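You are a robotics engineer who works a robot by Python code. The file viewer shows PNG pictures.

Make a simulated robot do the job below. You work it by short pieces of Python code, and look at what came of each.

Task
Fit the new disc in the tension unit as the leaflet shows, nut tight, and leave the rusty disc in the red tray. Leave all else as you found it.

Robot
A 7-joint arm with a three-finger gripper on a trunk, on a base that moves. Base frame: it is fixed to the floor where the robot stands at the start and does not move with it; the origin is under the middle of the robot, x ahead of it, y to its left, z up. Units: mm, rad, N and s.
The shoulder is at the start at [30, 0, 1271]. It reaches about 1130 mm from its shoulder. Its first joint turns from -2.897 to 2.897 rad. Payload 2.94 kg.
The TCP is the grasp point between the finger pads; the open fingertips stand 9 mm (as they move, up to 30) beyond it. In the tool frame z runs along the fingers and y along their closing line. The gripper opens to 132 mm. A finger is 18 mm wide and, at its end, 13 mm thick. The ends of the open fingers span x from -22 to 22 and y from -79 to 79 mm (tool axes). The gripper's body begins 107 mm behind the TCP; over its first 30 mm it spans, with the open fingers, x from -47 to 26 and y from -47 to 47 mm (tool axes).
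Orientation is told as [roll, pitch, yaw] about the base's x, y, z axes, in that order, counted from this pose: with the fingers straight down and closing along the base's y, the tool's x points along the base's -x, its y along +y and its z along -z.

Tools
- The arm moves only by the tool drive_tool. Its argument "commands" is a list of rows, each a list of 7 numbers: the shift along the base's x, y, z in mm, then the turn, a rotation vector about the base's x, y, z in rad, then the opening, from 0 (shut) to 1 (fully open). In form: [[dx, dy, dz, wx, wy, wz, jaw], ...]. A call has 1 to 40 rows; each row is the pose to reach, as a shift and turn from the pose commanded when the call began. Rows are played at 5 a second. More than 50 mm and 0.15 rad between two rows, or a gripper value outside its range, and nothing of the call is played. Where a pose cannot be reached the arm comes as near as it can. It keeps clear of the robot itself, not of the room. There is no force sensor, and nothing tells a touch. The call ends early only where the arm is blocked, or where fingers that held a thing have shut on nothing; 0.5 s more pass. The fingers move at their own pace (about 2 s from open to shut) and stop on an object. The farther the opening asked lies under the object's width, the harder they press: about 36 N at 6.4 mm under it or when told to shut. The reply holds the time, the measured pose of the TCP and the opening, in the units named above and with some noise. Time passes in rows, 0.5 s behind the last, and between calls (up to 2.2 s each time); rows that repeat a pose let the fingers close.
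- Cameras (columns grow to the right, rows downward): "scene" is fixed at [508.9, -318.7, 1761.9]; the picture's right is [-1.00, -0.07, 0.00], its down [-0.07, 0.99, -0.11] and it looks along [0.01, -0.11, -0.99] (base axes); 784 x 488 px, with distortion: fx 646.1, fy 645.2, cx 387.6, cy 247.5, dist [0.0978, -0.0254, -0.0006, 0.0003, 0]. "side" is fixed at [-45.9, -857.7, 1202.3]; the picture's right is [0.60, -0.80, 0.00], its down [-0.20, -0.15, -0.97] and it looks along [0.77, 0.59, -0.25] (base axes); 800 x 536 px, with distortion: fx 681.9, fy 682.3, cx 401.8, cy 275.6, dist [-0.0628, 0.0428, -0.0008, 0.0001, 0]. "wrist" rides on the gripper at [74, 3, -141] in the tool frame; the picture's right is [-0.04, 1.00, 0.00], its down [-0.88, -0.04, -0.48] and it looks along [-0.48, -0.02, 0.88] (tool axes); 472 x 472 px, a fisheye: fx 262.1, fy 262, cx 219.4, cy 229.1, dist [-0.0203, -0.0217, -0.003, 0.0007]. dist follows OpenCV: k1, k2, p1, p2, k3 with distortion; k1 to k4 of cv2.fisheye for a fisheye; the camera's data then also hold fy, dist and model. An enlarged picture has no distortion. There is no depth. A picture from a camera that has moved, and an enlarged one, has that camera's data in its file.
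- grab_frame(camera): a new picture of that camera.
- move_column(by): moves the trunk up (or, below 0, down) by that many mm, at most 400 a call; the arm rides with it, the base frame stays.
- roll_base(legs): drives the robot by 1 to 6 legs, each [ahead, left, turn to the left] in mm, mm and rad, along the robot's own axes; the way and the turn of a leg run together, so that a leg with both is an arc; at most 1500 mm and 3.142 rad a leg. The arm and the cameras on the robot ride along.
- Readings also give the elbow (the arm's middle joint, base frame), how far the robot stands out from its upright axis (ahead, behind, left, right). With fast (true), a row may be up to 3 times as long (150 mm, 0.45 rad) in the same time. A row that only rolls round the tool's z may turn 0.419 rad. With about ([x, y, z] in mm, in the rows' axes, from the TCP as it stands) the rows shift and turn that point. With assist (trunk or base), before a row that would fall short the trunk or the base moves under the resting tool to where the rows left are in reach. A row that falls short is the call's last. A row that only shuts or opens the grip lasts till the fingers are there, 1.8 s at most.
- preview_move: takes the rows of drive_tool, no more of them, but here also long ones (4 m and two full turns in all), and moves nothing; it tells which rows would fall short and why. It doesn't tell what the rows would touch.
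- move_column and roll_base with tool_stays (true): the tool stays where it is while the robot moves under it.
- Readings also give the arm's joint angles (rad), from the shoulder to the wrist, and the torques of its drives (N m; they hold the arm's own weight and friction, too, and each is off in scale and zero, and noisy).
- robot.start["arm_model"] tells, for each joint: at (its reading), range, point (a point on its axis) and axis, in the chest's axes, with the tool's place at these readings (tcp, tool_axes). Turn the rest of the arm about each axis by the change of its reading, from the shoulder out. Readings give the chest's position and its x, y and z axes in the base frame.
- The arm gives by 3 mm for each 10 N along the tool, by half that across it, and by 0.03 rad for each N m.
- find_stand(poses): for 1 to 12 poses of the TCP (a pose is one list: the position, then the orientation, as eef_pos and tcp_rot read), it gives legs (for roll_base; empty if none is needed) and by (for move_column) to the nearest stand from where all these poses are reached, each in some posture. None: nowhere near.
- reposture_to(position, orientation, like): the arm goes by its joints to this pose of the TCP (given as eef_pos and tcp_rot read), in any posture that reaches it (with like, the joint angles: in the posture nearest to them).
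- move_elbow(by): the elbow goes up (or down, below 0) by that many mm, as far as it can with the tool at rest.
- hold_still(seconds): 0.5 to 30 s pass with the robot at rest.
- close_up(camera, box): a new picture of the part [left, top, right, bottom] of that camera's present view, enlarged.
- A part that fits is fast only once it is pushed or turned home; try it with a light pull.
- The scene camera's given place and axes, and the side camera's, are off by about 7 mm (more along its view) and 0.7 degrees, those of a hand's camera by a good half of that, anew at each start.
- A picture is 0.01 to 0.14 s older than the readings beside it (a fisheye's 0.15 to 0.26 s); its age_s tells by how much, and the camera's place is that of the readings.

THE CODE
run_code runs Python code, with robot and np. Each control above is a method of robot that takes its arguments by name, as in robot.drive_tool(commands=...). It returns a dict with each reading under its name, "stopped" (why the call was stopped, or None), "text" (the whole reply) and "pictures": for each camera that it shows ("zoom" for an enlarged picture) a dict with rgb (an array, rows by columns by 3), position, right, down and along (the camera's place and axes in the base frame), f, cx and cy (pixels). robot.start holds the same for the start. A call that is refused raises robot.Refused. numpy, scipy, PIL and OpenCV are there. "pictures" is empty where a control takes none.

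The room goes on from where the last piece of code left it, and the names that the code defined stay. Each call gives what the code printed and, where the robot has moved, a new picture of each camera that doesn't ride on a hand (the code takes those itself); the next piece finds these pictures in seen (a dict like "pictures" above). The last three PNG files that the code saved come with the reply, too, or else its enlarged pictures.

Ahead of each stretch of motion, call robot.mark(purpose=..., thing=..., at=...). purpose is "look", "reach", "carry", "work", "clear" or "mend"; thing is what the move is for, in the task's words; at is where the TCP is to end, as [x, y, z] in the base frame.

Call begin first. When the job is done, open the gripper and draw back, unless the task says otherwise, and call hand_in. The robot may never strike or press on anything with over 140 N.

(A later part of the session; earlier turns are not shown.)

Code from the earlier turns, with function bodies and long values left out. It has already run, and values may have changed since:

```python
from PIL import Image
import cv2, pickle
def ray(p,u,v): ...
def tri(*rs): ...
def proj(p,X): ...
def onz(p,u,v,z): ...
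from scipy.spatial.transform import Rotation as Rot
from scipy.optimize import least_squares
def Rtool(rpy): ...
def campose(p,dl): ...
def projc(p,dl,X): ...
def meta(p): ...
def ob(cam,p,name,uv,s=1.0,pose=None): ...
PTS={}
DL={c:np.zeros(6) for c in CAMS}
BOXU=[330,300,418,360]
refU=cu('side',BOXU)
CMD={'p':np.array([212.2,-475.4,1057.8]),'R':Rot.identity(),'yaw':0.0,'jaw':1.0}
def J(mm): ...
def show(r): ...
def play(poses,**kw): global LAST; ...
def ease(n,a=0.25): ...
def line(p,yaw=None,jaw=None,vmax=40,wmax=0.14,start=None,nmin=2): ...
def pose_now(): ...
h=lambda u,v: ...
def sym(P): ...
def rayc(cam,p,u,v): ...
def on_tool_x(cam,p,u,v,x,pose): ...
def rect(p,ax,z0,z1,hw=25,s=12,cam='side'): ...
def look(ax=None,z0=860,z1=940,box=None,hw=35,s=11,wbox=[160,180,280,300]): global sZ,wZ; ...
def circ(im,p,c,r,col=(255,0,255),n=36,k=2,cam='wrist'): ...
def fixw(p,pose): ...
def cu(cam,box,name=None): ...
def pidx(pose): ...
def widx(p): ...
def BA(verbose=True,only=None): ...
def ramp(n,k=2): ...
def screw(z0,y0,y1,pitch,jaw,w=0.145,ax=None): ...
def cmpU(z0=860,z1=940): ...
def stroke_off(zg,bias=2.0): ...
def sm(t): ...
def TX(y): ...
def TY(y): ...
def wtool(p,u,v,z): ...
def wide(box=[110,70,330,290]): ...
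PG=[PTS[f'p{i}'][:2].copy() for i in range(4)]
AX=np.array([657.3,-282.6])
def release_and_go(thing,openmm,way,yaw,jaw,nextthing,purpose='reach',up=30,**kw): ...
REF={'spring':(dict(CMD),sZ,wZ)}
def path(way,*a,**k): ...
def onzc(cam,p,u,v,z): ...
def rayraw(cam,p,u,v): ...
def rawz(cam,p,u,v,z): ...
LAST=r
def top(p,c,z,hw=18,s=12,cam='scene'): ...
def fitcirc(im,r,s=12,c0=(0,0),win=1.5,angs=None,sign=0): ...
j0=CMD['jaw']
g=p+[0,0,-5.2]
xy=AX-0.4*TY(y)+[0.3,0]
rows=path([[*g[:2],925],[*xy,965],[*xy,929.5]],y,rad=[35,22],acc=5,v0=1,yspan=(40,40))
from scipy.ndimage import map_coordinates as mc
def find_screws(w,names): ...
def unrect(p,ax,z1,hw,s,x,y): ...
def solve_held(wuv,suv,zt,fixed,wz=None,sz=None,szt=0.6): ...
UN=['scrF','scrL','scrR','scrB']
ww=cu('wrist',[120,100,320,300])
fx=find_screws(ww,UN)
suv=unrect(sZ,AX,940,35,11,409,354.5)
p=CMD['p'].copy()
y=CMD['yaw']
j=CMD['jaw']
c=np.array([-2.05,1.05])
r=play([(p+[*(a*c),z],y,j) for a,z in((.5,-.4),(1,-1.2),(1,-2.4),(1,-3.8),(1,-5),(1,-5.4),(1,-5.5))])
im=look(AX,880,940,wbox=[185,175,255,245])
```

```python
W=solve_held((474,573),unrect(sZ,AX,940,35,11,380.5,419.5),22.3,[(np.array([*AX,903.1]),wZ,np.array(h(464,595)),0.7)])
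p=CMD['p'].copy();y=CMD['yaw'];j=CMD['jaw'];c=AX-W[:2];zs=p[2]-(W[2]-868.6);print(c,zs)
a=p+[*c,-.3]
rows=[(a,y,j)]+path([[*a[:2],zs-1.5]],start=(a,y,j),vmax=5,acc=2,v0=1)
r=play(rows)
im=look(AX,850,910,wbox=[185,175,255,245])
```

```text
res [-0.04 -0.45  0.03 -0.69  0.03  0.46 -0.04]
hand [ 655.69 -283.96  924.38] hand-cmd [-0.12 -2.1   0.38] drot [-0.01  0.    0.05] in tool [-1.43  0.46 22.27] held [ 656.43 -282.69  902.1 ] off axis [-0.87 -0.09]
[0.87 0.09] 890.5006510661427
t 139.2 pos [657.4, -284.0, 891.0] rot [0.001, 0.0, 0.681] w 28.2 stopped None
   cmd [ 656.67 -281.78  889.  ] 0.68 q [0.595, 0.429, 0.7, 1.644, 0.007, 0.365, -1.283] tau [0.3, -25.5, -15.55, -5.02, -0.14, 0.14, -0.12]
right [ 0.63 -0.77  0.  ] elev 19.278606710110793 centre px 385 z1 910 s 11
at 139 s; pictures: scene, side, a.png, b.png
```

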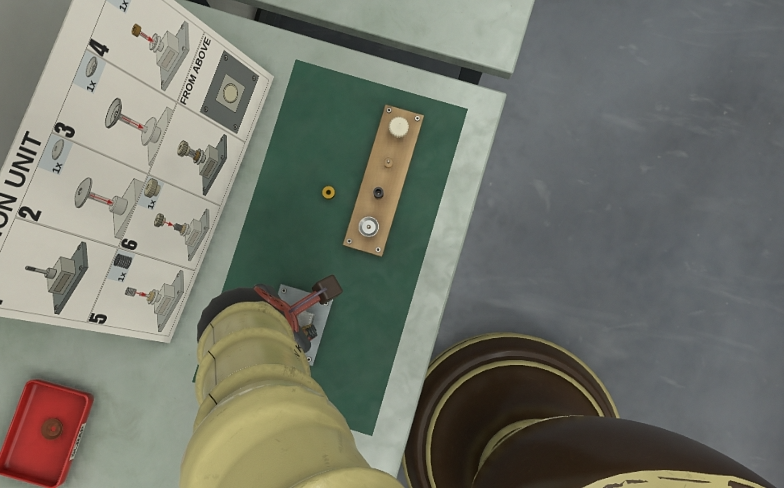

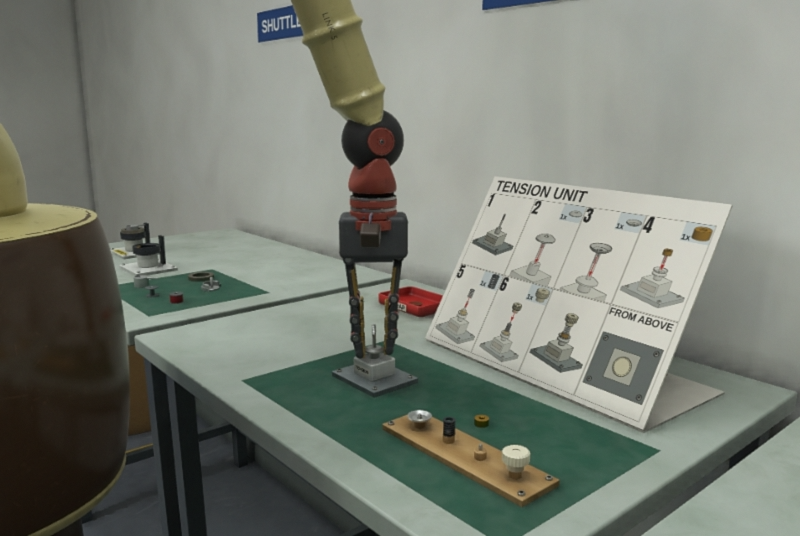

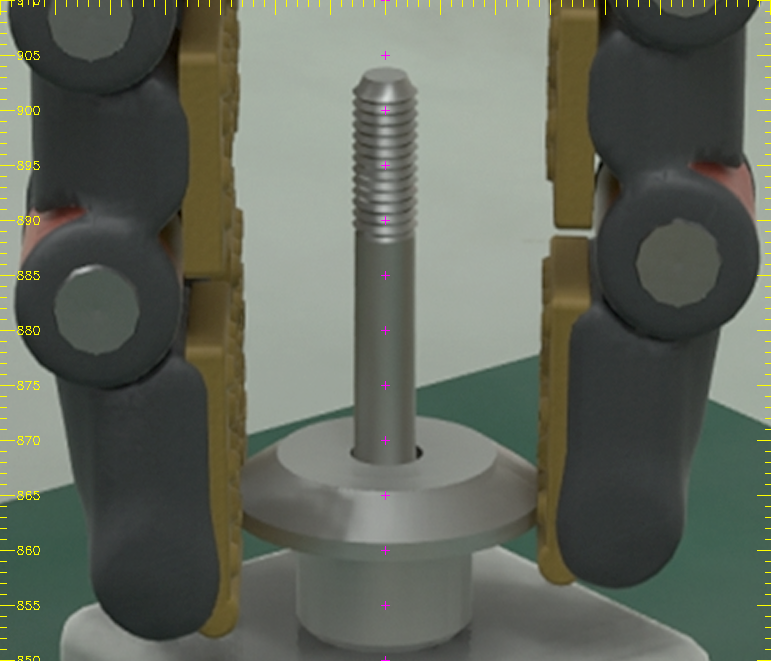

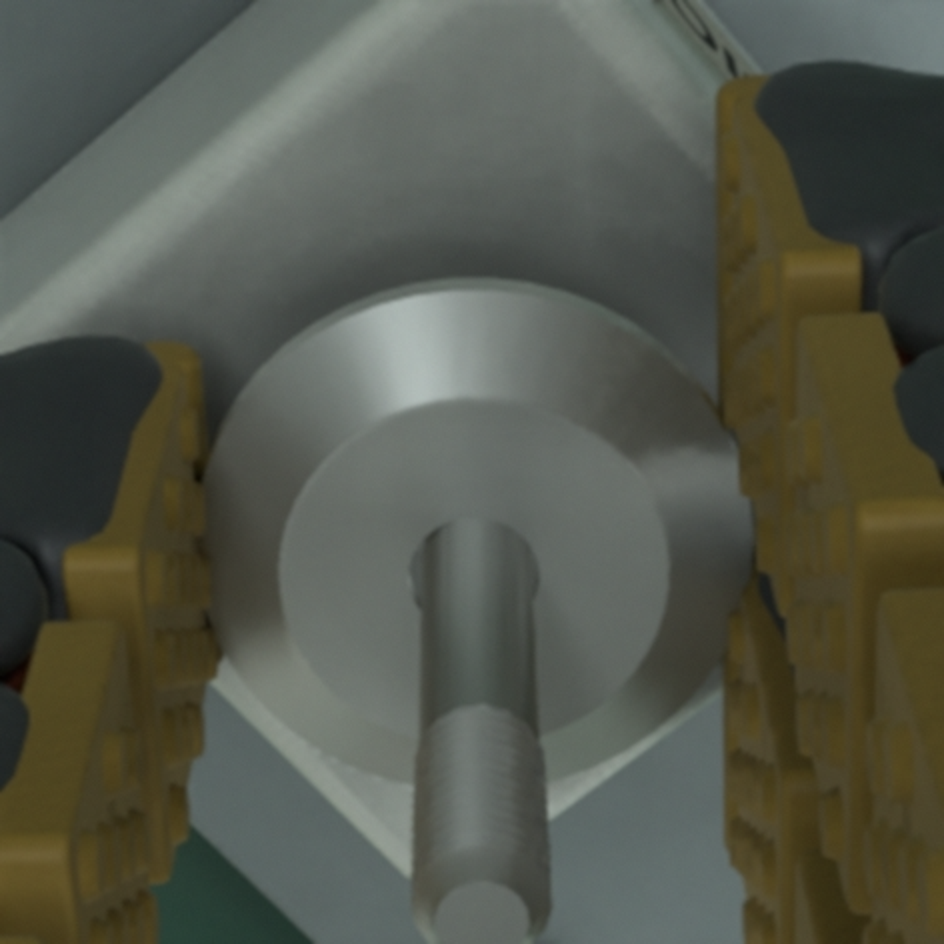

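```python
sN=cu('side',BOXU)
Image.fromarray(np.hstack([rect(refU,AX,848,878,18,16),rect(sN,AX,848,878,18,16)])).save('a.png')
Image.fromarray(np.hstack([rect(REF['spring'][1],AX,848,878,18,16),rect(REF['spacer'][1],AX,848,878,18,16)])).save('b.png')
def prof(p,ax,z0,z1,u0=-1,u1=1):
    import io,contextlib
    with contextlib.redirect_stdout(io.StringIO()): im=rect(p,ax,z0,z1,20,20).astype(float)
    g=np.concatenate([im[:,400-30:400-6],im[:,407:431]],1).mean(1);dv=np.linalg.norm(np.gradient(cv2.GaussianBlur(g,(1,0),0,sigmaY=1.5),axis=0),axis=1)
    from scipy.signal import find_peaks
    k,_=find_peaks(dv,height=2.0,distance=6);return [(round(z1-i/20,2),round(dv[i],1)) for i in k if i>16]
for n,p_ in(('ref',refU),('spring',REF['spring'][1]),('spacer',REF['spacer'][1]),('now',sN)): print(n,[(float(a),float(b)) for a,b in prof(p_,AX,850,882)])
```

```text
right [ 0.63 -0.77  0.  ] elev 20.222426018608385 centre px 288 z1 878 s 16
right [ 0.63 -0.77  0.  ] elev 20.222426018608385 centre px 288 z1 878 s 16
right [ 0.63 -0.77  0.  ] elev 20.222426018608385 centre px 288 z1 878 s 16
right [ 0.63 -0.77  0.  ] elev 20.222426018608385 centre px 288 z1 878 s 16
ref [(880.95, 4.8), (880.3, 4.4), (879.15, 5.8), (878.75, 3.4), (878.3, 2.3), (877.35, 4.1), (875.9, 3.4), (875.5, 12.3), (868.15, 10.3), (867.8, 7.5), (866.2, 5.0), (864.8, 4.9), (863.4, 2.4), (862.9, 2.7), (862.1, 5.3), (861.75, 4.7), (861.45, 4.3), (861.0, 3.5), (860.65, 2.9), (860.1, 20.7), (859.7, 2.5), (851.3, 11.1), (850.8, 2.1)]
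spring [(881.15, 9.1), (880.6, 6.5), (879.45, 4.8), (877.5, 4.0), (876.15, 4.6), (875.65, 12.2), (875.25, 2.3), (868.25, 5.0), (866.3, 6.1), (864.95, 5.9), (863.2, 2.2), (861.8, 3.6), (861.3, 2.3), (860.25, 9.6), (851.35, 7.9), (850.15, 2.6)]
spacer [(877.55, 3.2), (875.6, 4.5), (868.25, 2.7), (866.3, 5.5), (865.0, 5.5), (863.15, 2.3), (862.65, 2.8), (862.05, 3.4), (861.7, 3.1), (861.4, 2.4), (860.25, 9.1), (851.3, 8.3), (850.75, 2.4), (850.1, 2.0)]
now [(867.75, 5.0), (865.4, 8.9), (860.65, 14.4), (851.35, 7.5), (850.75, 3.5)]
at 139 s; pictures: a.png, b.png
```

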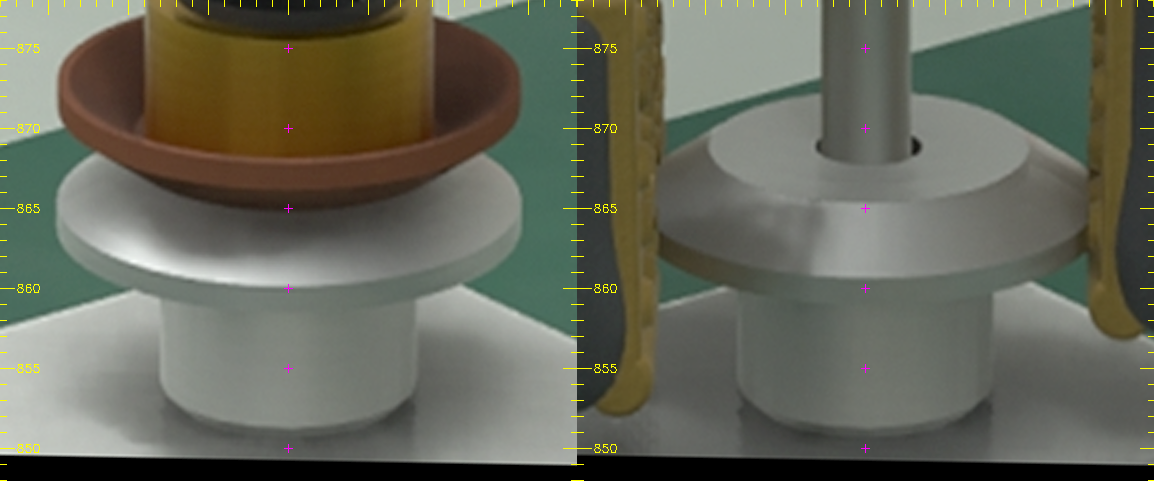

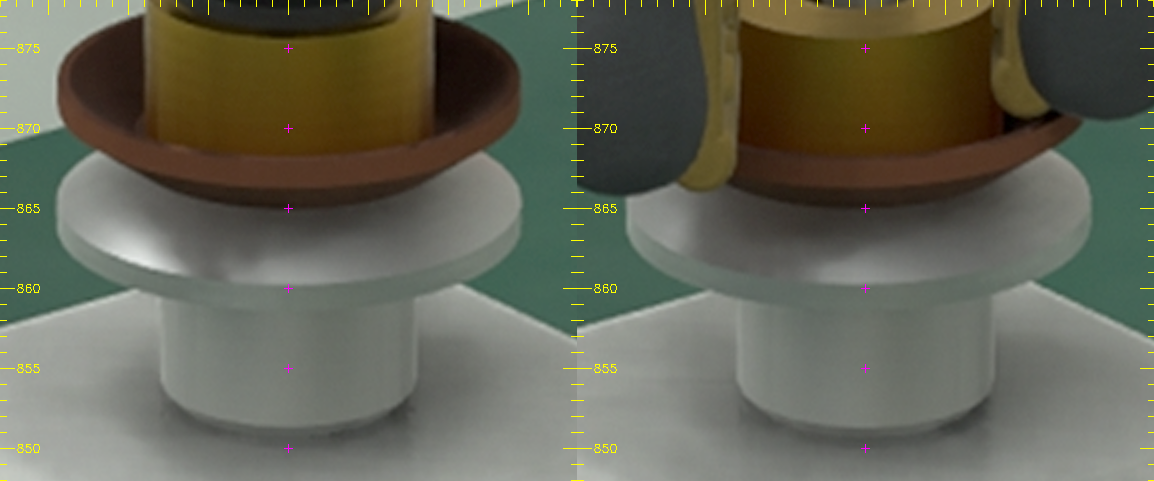

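```python
p=CMD['p'].copy();y=CMD['yaw'];j=CMD['jaw'];SEAT=p.copy()
robot.mark(purpose='work',thing='lower disc',at=[float(p[0]),float(p[1]),891.8])
r=play([(np.array([*p[:2],z]),y,j) for z in(890,891,891.7,891.8)])
im=look(AX,850,910,wbox=[185,175,255,245])
def pr(z0=850,z1=882):
    q=cu('side',BOXU);print([(float(a),float(b)) for a,b in prof(q,AX,z0,z1)]);return q
q=pr()
```

```text
t 140.3 pos [656.4, -282.9, 891.9] rot [0.003, 0.002, 0.681] w 28.2 stopped None
   cmd [ 656.67 -281.78  891.8 ] 0.68 q [0.593, 0.426, 0.7, 1.648, 0.002, 0.368, -1.278] tau [0.13, -26.89, -18.82, -5.77, -0.08, 0.23, -0.04]
right [ 0.63 -0.77  0.  ] elev 19.278606710110793 centre px 385 z1 910 s 11
[(869.15, 6.1), (866.75, 6.9), (862.0, 13.9), (851.35, 6.8), (850.75, 3.3)]
at 140 s; pictures: scene, side, a.png, b.png
```

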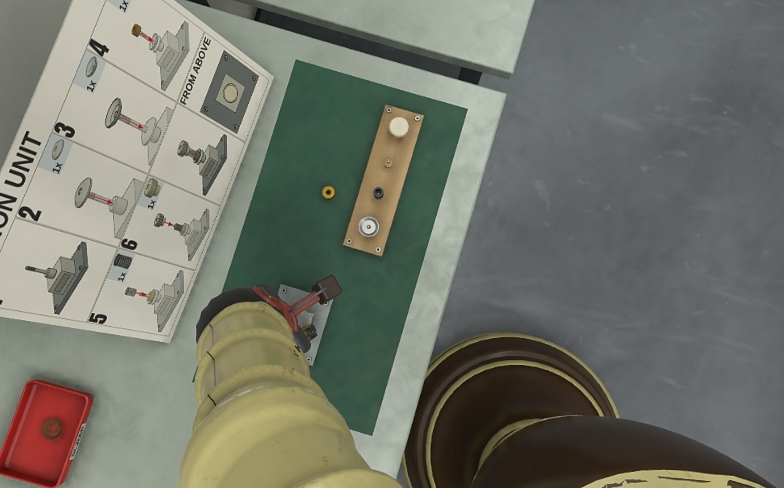

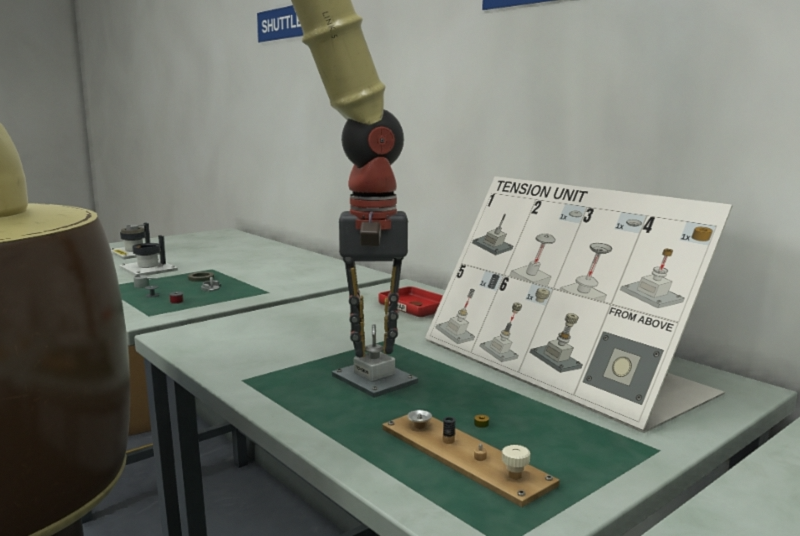

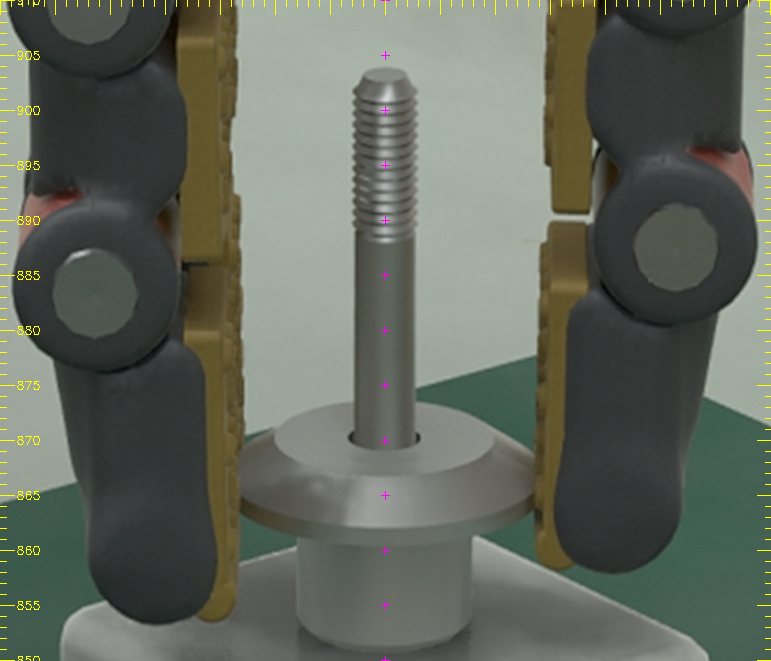

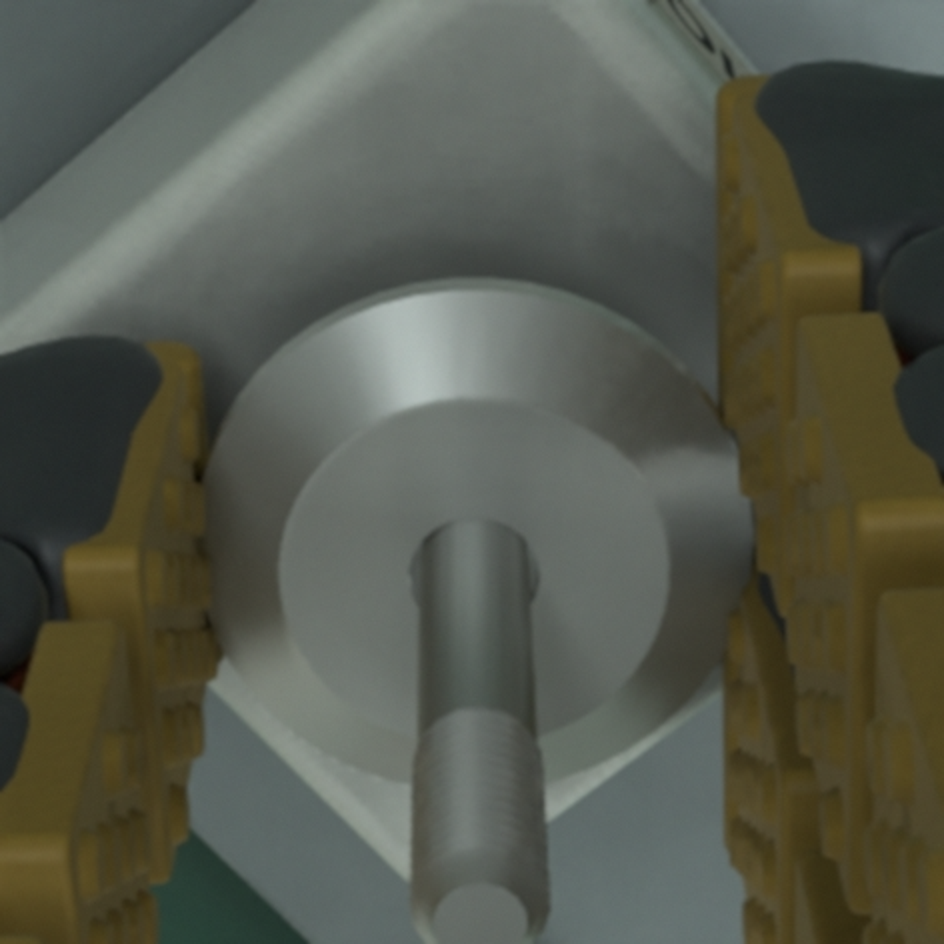

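```python
p=CMD['p'].copy();y=CMD['yaw'];j=CMD['jaw'];xy=p[:2]+0.45*TX(y)+0.1*TY(y)
robot.mark(purpose='work',thing='lower disc',at=[*map(float,xy),887.2])
up=path([[*xy,904]],vmax=6,acc=4,v0=1,v1=1)[:-1]
dn=path([[*xy,887.2]],start=(np.array([*xy,904.]),y,j),vmax=4,acc=2,v0=1)
r=play(up+dn)
im=look(AX,850,910,wbox=[185,175,255,245]);q=pr()
```

```text
t 142.7 pos [656.8, -284.2, 890.2] rot [0.001, 0.0, 0.681] w 28.2 stopped None
   cmd [ 656.26 -281.98  887.2 ] 0.68 q [0.593, 0.431, 0.7, 1.641, 0.002, 0.367, -1.278] tau [-1.18, -23.97, -16.41, -5.09, 0.12, -0.09, -0.1]
right [ 0.63 -0.77  0.  ] elev 19.278606710110793 centre px 385 z1 910 s 11
[(867.55, 5.4), (865.0, 10.9), (860.65, 2.2), (860.3, 18.3), (851.35, 7.8), (850.75, 3.6)]
at 143 s; pictures: scene, side, a.png, b.png
```

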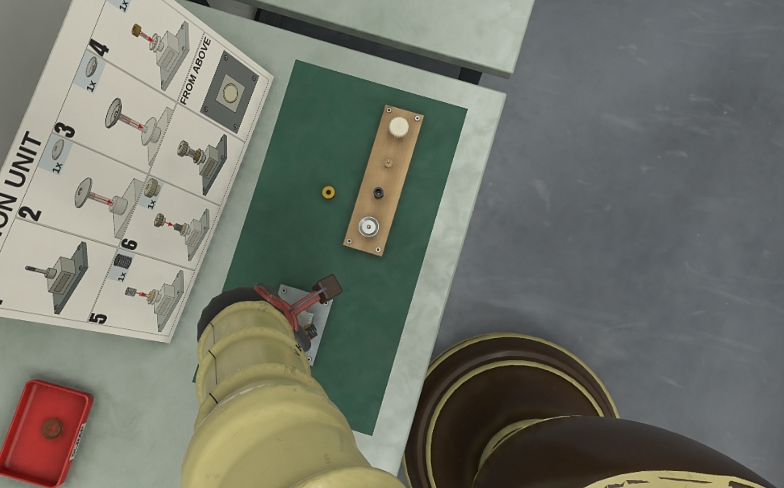

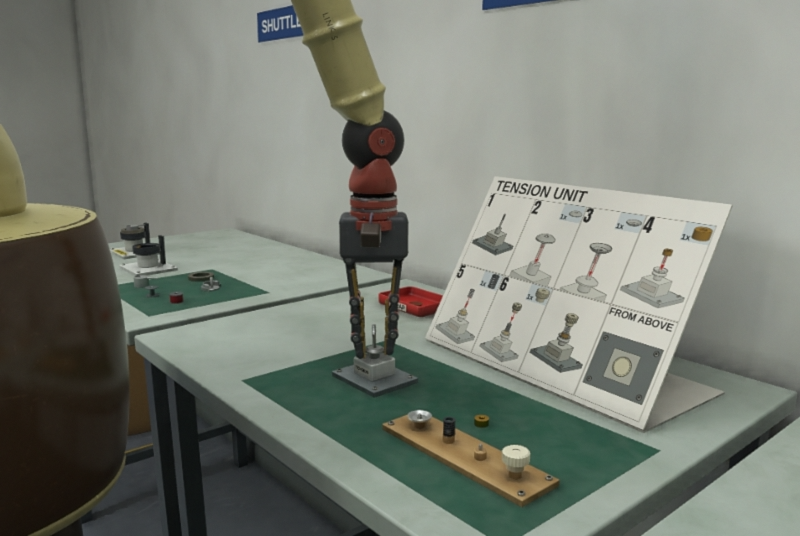

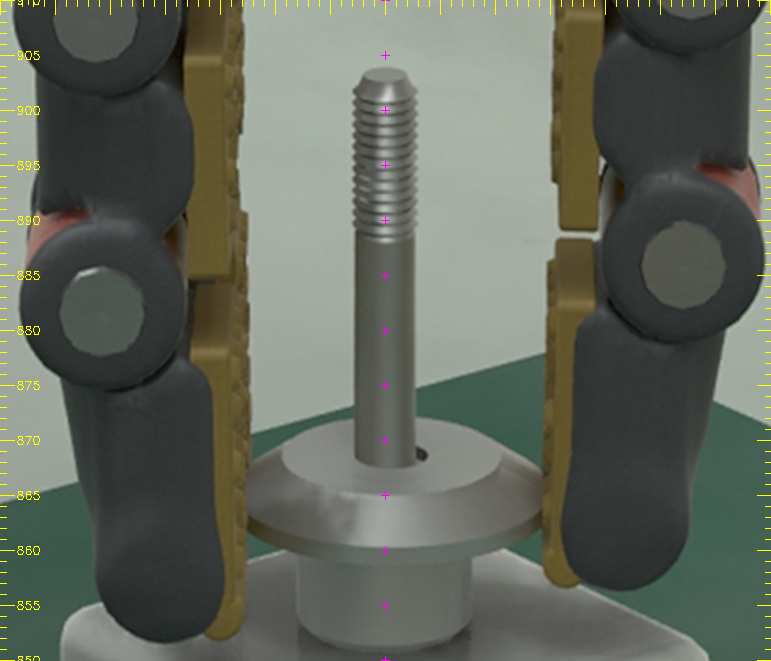

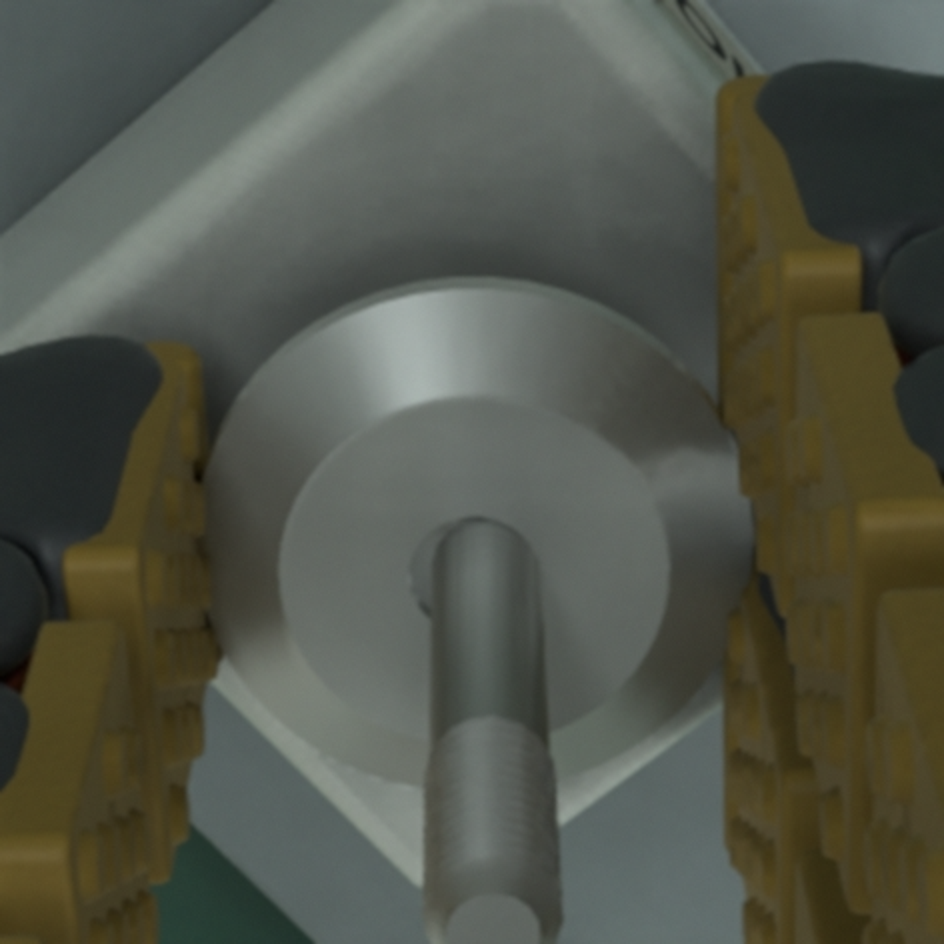

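```python
r=play([(np.array([*CMD['p'][:2],z]),CMD['yaw'],CMD['jaw']) for z in(888.6,889.5)])
y=0.65;xy=np.array([561.9,-429.5])-0.45*TY(y)+0.5*TX(y)+[0.3,1.3]
r=release_and_go('lower disc',39,[[*CMD['p'][:2],968],[*xy,925],[*xy,868.0]],y,J(39),'new disc',rad=[22,28],up=50)
im=look(PG[0],820,880)
q=pr();Image.fromarray(np.hstack([rect(refU,AX,848,878,18,16),rect(q,AX,848,878,18,16)])).save('c.png')
```

```text
t 143.2 pos [656.9, -284.1, 890.2] rot [0.001, 0.002, 0.681] w 28.2 stopped None
   cmd [ 656.26 -281.98  889.5 ] 0.68 q [0.593, 0.431, 0.7, 1.641, 0.0, 0.368, -1.276] tau [-1.46, -25.57, -17.05, -5.26, 0.13, 0.0, -0.04]
t 144.2 pos [657.3, -283.1, 888.2] rot [0.003, 0.002, 0.681] w 38.3 stopped None
   cmd [ 656.26 -281.98  889.5 ] 0.68 q [0.593, 0.431, 0.703, 1.644, 0.0, 0.363, -1.278] tau [0.05, -27.96, -18.04, -6.01, -0.11, 0.15, -0.12]
17
t 147.8 pos [560.9, -430.3, 867.2] rot [0.006, 0.003, 0.649] w 38.3 stopped None
   cmd [ 562.07 -428.86  868.  ] 0.65 q [0.922, 0.529, 0.679, 1.539, -0.009, 0.398, -1.569] tau [0.46, -29.96, -18.7, -7.05, -0.14, 0.07, -0.13]
right [ 0.58 -0.82  0.  ] elev 25.022250953854037 centre px 385 z1 880 s 11
[(867.55, 8.3), (865.05, 13.4), (860.65, 3.4), (860.3, 27.2), (851.3, 10.5)]
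right [ 0.63 -0.77  0.  ] elev 20.222426018608385 centre px 288 z1 878 s 16
right [ 0.63 -0.77  0.  ] elev 20.222426018608385 centre px 288 z1 878 s 16
at 148 s; pictures: scene, side, a.png, b.png, c.png
```

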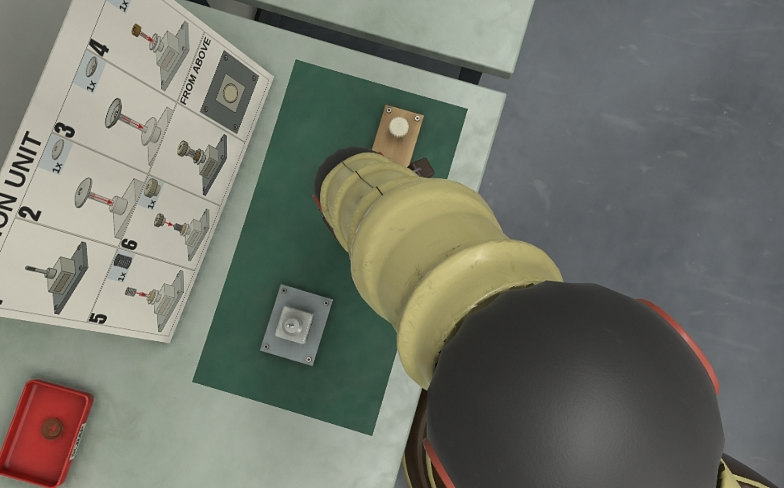

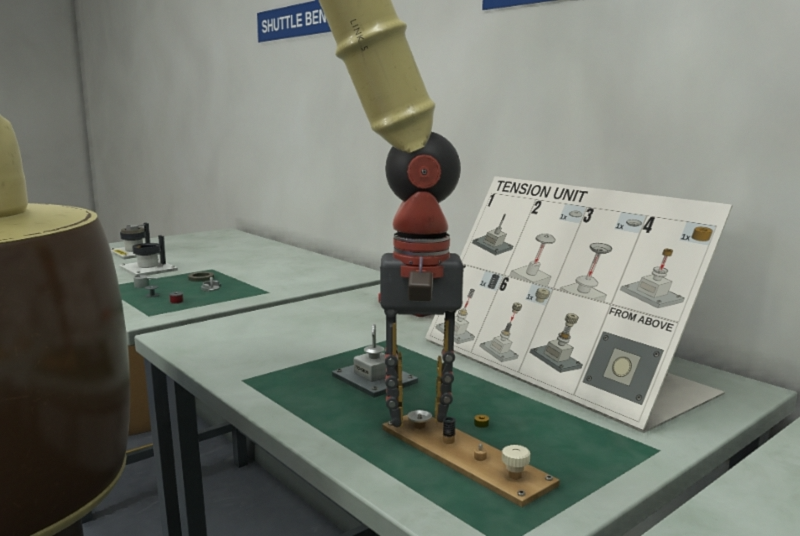

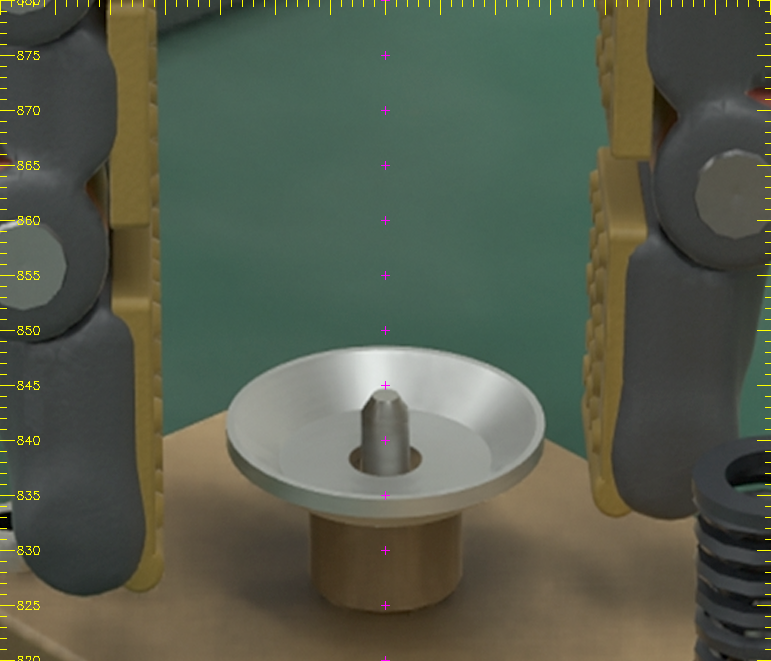

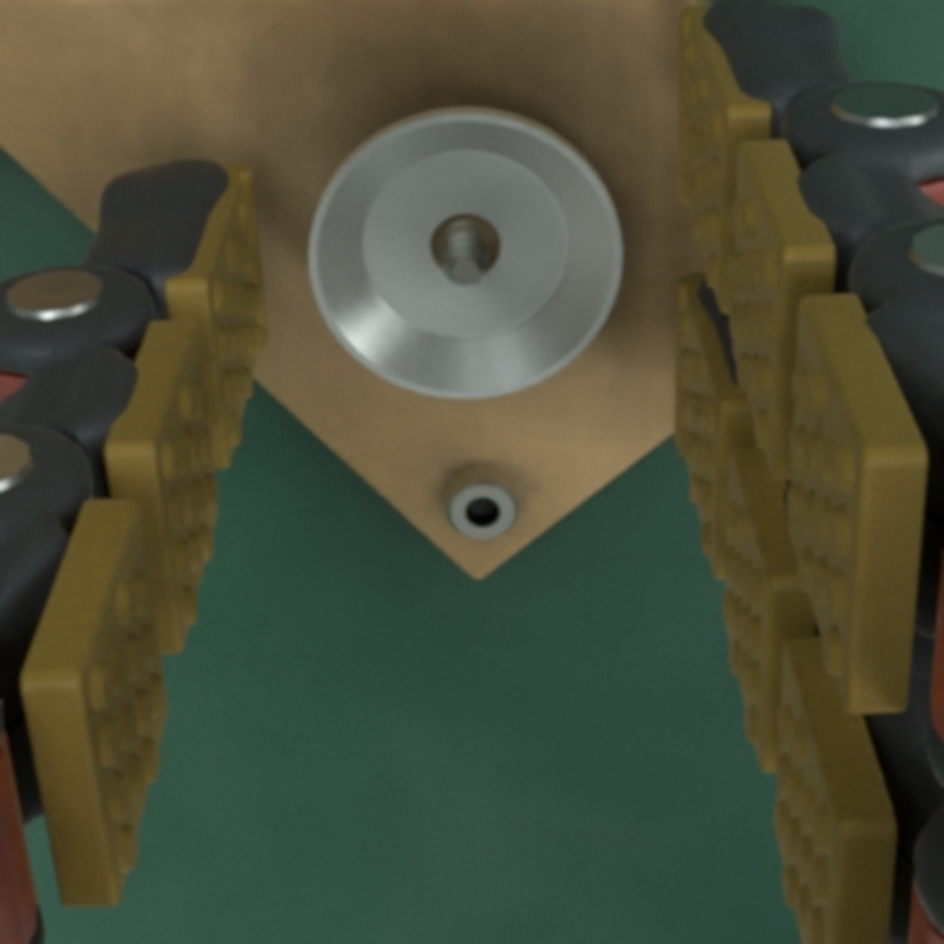

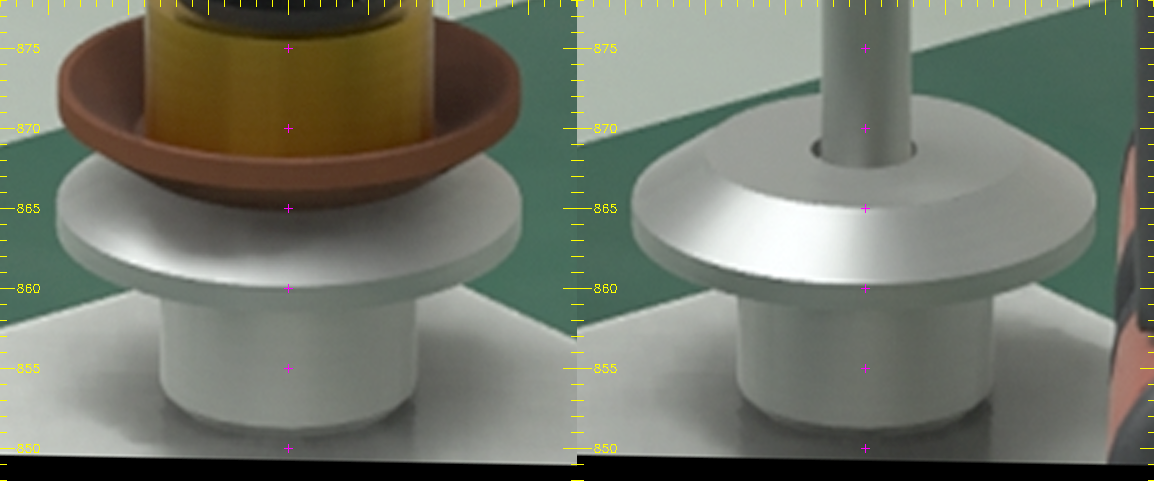

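```python
p=CMD['p'].copy();y=CMD['yaw'];j=J(21)
r=play([(p,y,j)]);assert 26<r['gripper_width']<30
im=look(PG[0],820,880);Image.fromarray(rect(sZ,PG[0],820,880,35,11)).save('c.png')
y=0.68;xy=np.array([657.1,-281.0])
robot.mark(purpose='carry',thing='new disc',at=[*map(float,xy),899.5])
rows=path([[*p[:2],930],[*xy,968],[*xy,936.6]],y,rad=[35,20],acc=5,v0=1,yspan=(40,40));print(len(rows))
r=play(rows)
im=look(AX,880,940,wbox=[185,175,255,245])
```

```text
t 149.4 pos [561.2, -430.0, 868.5] rot [0.006, -0.002, 0.65] w 27.8 stopped None
   cmd [ 562.07 -428.86  868.  ] 0.65 q [0.927, 0.527, 0.681, 1.539, 0.009, 0.396, -1.588] tau [-0.13, -29.13, -19.66, -6.84, -0.01, 0.12, -0.05]
right [ 0.58 -0.82  0.  ] elev 25.022250953854037 centre px 385 z1 880 s 11
right [ 0.58 -0.82  0.  ] elev 25.022250953854037 centre px 385 z1 880 s 11
19
t 153.4 pos [657.5, -282.3, 935.6] rot [0.002, 0.001, 0.681] w 27.8 stopped None
   cmd [ 657.1 -281.   936.6] 0.68 q [0.592, 0.34, 0.675, 1.686, 0.003, 0.438, -1.281] tau [0.44, -25.55, -17.76, -8.0, -0.02, -0.05, -0.09]
right [ 0.63 -0.77  0.  ] elev 17.58641857450759 centre px 385 z1 940 s 11
at 153 s; pictures: scene, side, c.png, a.png, b.png
```

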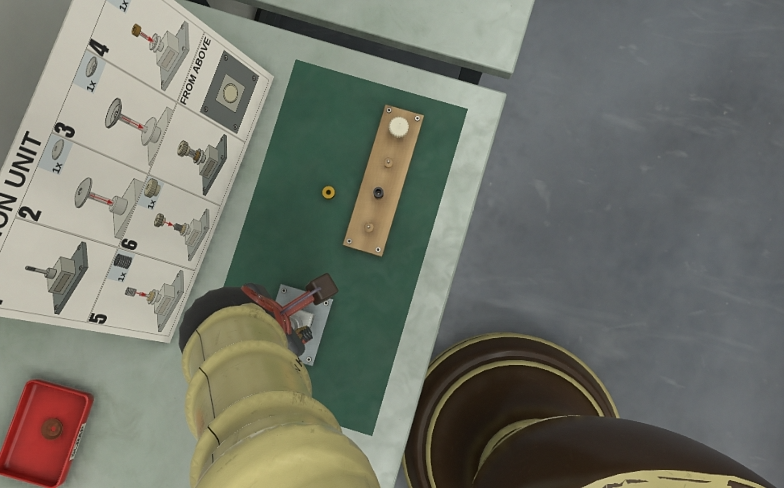

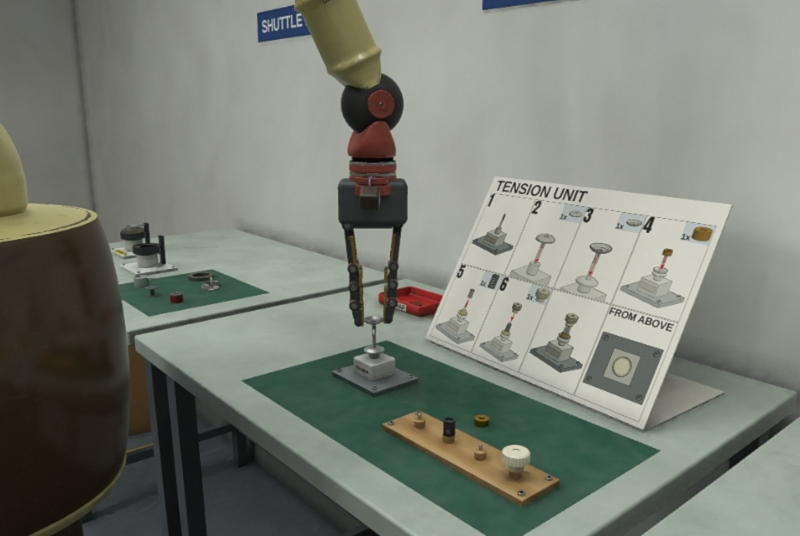

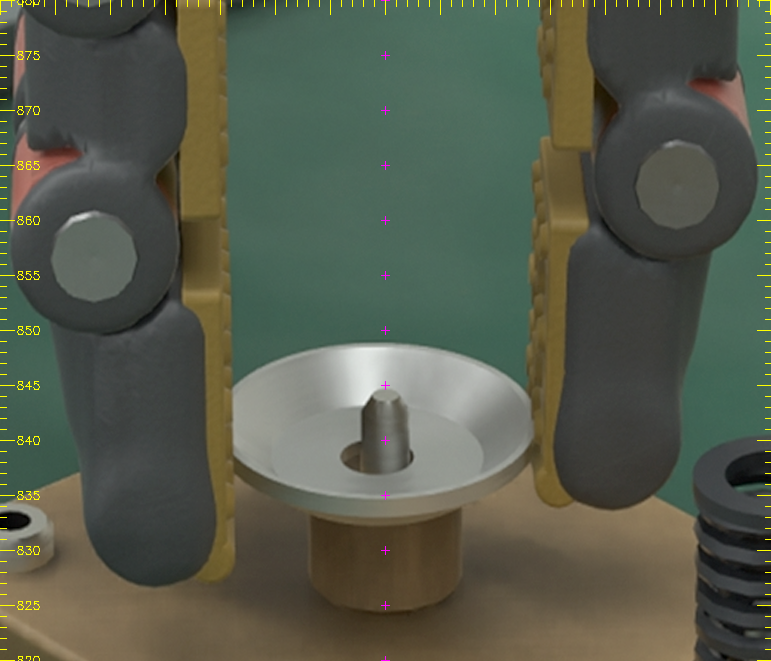

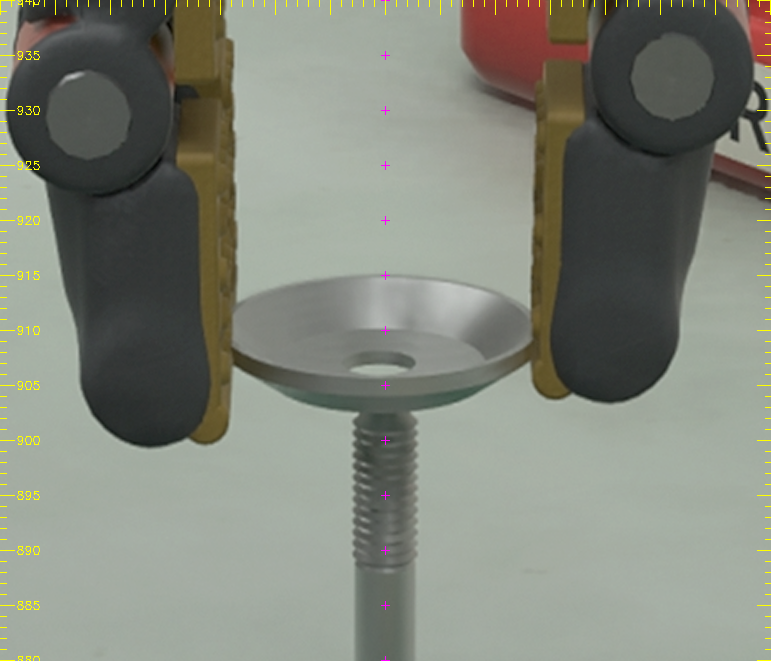

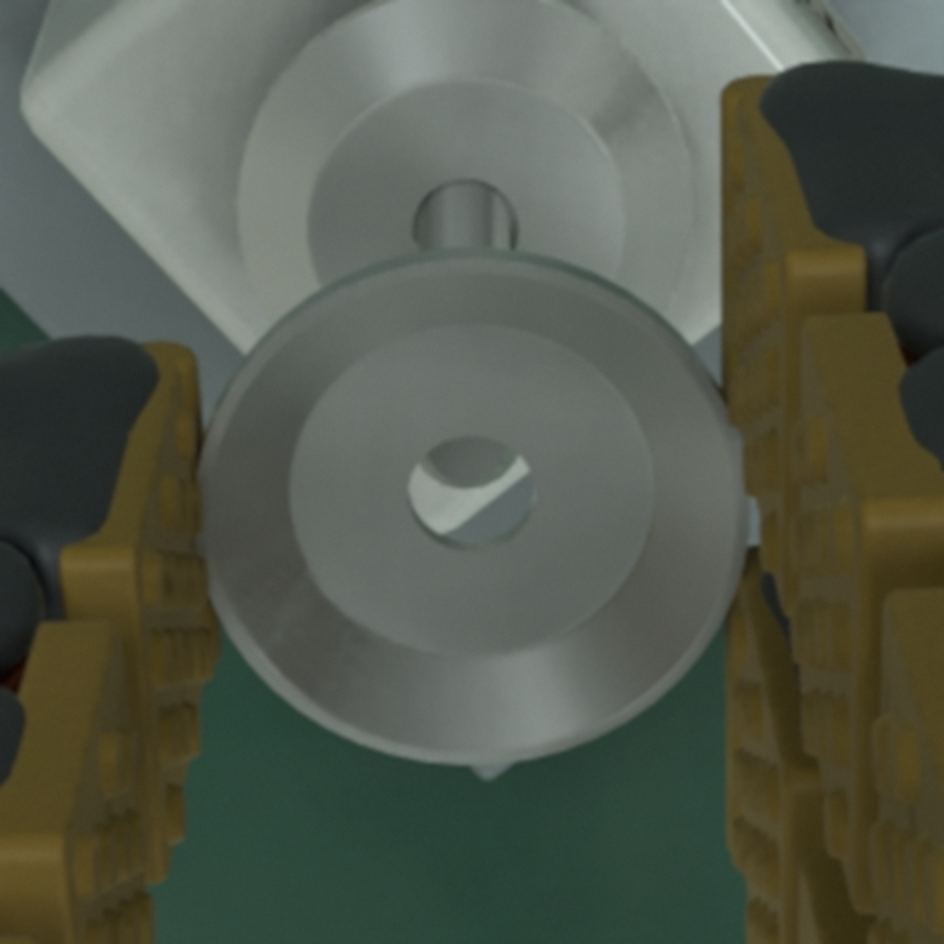

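```python
ww=cu('wrist',[120,100,320,300]);fx=find_screws(ww,UN)
suv=unrect(sZ,AX,940,35,11,380,364)
W1=solve_held((472.5,492.5),suv,29.6,fx)
W=solve_held((472.5,492.5),suv,29.6,[(np.array([*AX,903.1]),wZ,np.array(h(469,451)),1.0),(np.array([*AX,868.7]),wZ,np.array(h(465.5,227)),1.0)])
W=(W+W1)/2
p=CMD['p'].copy();y=CMD['yaw'];j=CMD['jaw'];c=AX-W[:2];dz=902.1-W[2];print(c,dz)
assert np.linalg.norm(c)<2
r=play([(p+[*(a*c),z*dz],y,j) for a,z in((.6,.07),(1,.22),(1,.45),(1,.7),(1,.92),(1,.98),(1,1))])
im=look(AX,880,940,wbox=[185,175,255,245])
```

```text
scrF [0.5 0.5] 108
   scrL [-0.3 -1.7] 103
   scrR [ 1.9 -0.1] 67
   scrB [-8.5  5. ] 0
res [ 2.36  0.37 -0.14  0.55 -0.55 -0.35 -0.67  0.83  1.63 -1.11 -0.27]
hand [ 657.38 -282.74  937.71] hand-cmd [ 0.28 -1.74  1.11] drot [-0.09 -0.6  -3.38] in tool [-0.92  0.51 31.02] held [ 657.73 -281.74  906.69] off axis [0.43 0.86]
res [-0.03  0.98 -0.05  1.46 -0.03 -0.88  0.19 -0.65 -0.12]
hand [ 657.94 -282.5   936.24] hand-cmd [ 0.84 -1.5  -0.36] drot [-0.45 -0.26  0.1 ] in tool [-0.27  0.57 29.58] held [ 657.73 -281.87  906.65] off axis [0.43 0.73]
[-0.43 -0.8 ] -4.571872561440159
t 154.9 pos [656.6, -282.6, 931.0] rot [0.004, 0.0, 0.681] w 27.8 stopped None
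   cmd [ 656.67 -281.8   932.03] 0.68 q [0.595, 0.349, 0.681, 1.681, 0.005, 0.429, -1.286] tau [-0.24, -25.44, -18.45, -6.18, -0.16, 0.36, -0.09]
right [ 0.63 -0.77  0.  ] elev 17.58641857450759 centre px 385 z1 940 s 11
at 155 s; pictures: scene, side, a.png, b.png
```

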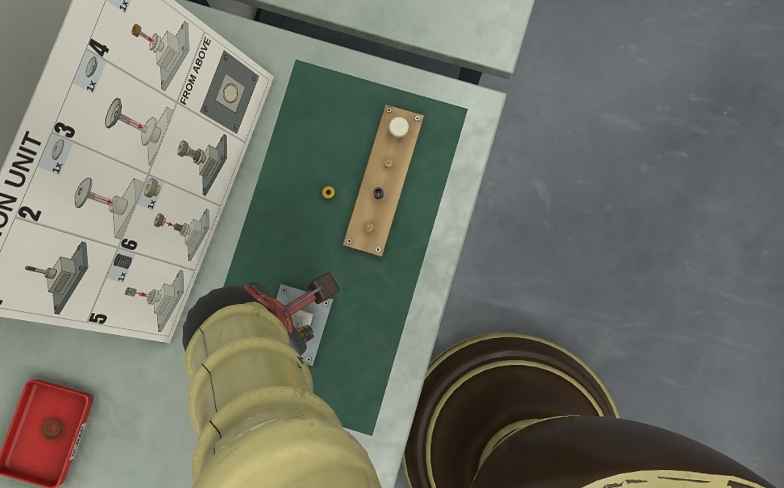

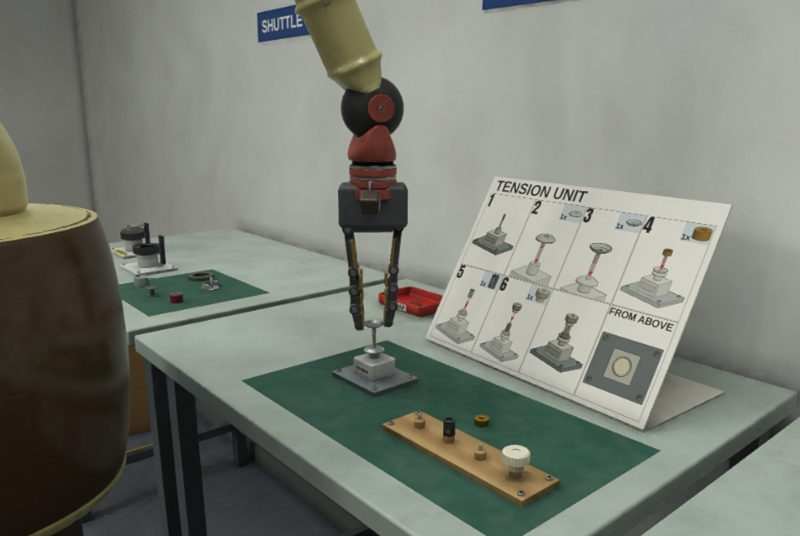

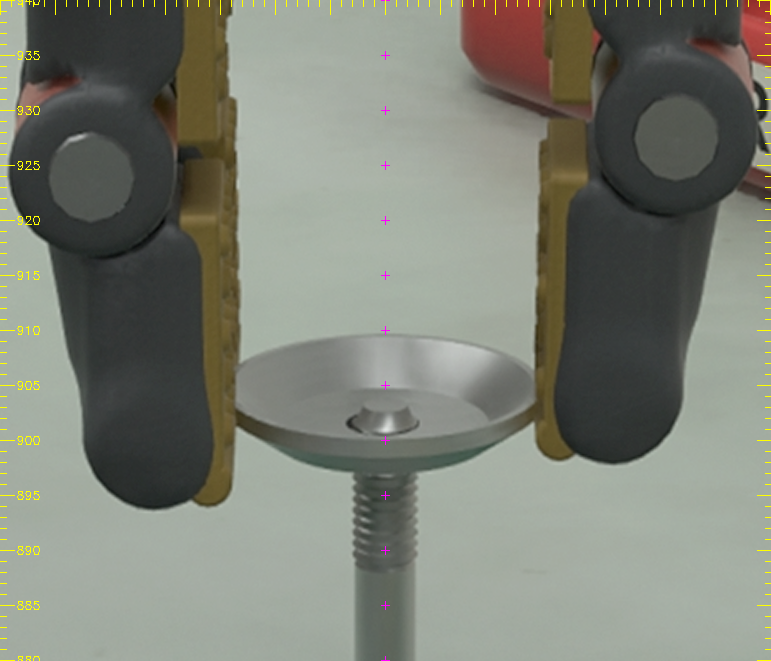

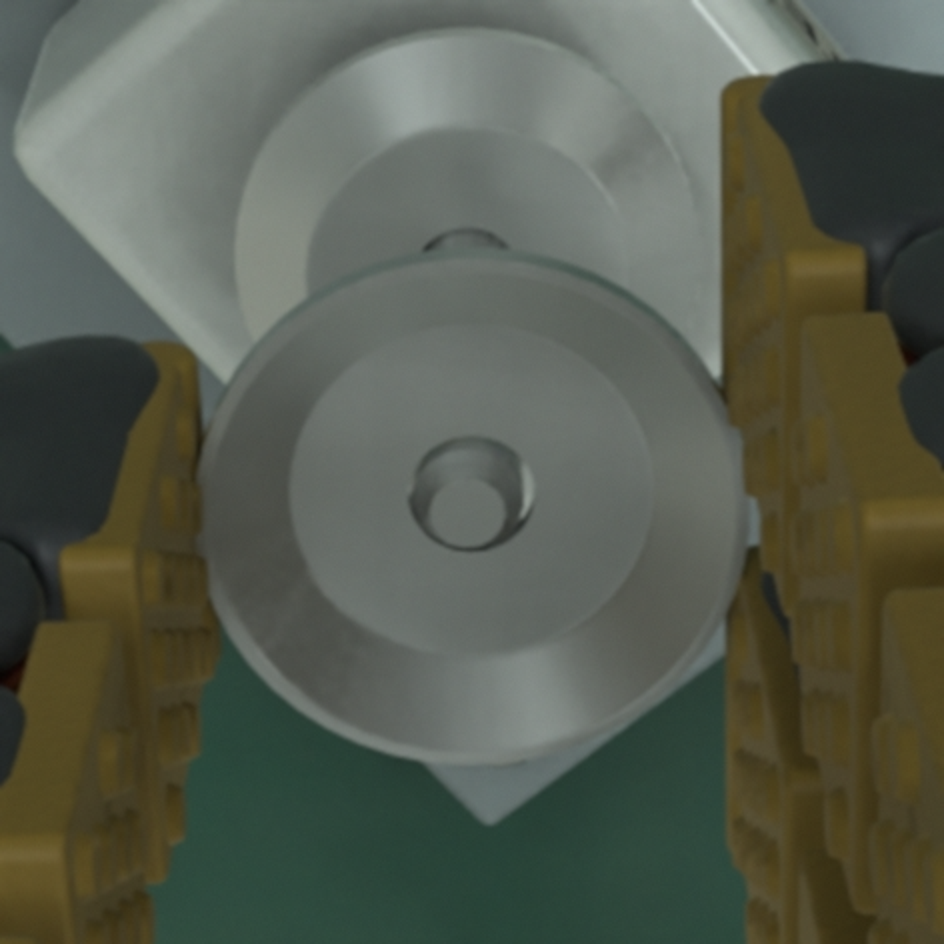

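```python
W=solve_held((472.5,492.5),unrect(sZ,AX,940,35,11,383,423),30.2,[(np.array([*AX,903.1]),wZ,np.array(h(467,511)),0.7)])
def seat(W,ztarget,press=2.3,k=0.4):
    p=CMD['p'].copy();y=CMD['yaw'];j=CMD['jaw'];c=(AX-W[:2])*k;zs=p[2]-(W[2]-ztarget);print(c,zs)
    a=p+[*c,-.3]
    rows=[(a,y,j)]+path([[*a[:2],zs-press]],start=(a,y,j),vmax=5,acc=2,v0=1)
    play(rows);return zs
zs=seat(W,869.9)
im=look(AX,850,910,wbox=[185,175,255,245]);q=pr()
```

```text
res [-0.15 -0.45  0.03 -0.67  0.05  0.43 -0.04]
hand [ 656.8  -283.43  931.78] hand-cmd [ 0.14 -1.63 -0.25] drot [-0.03 -0.02  0.02] in tool [-0.51  0.46 30.11] held [ 656.83 -282.65  901.67] off axis [-0.47 -0.05]
[0.19 0.02] 900.2587478541167
t 157.6 pos [657.0, -282.4, 898.8] rot [0.004, 0.0, 0.681] w 27.8 stopped None
   cmd [ 656.85 -281.78  897.96] 0.68 q [0.593, 0.408, 0.703, 1.646, 0.007, 0.382, -1.285] tau [0.14, -25.23, -15.72, -5.03, 0.1, 0.12, -0.12]
right [ 0.63 -0.77  0.  ] elev 19.278606710110793 centre px 385 z1 910 s 11
[(868.65, 6.3), (867.85, 4.7), (866.2, 3.4), (864.95, 3.0), (862.95, 2.0), (861.85, 4.3), (860.1, 14.7), (851.35, 8.1), (850.75, 3.3)]
at 158 s; pictures: scene, side, a.png, b.png
```

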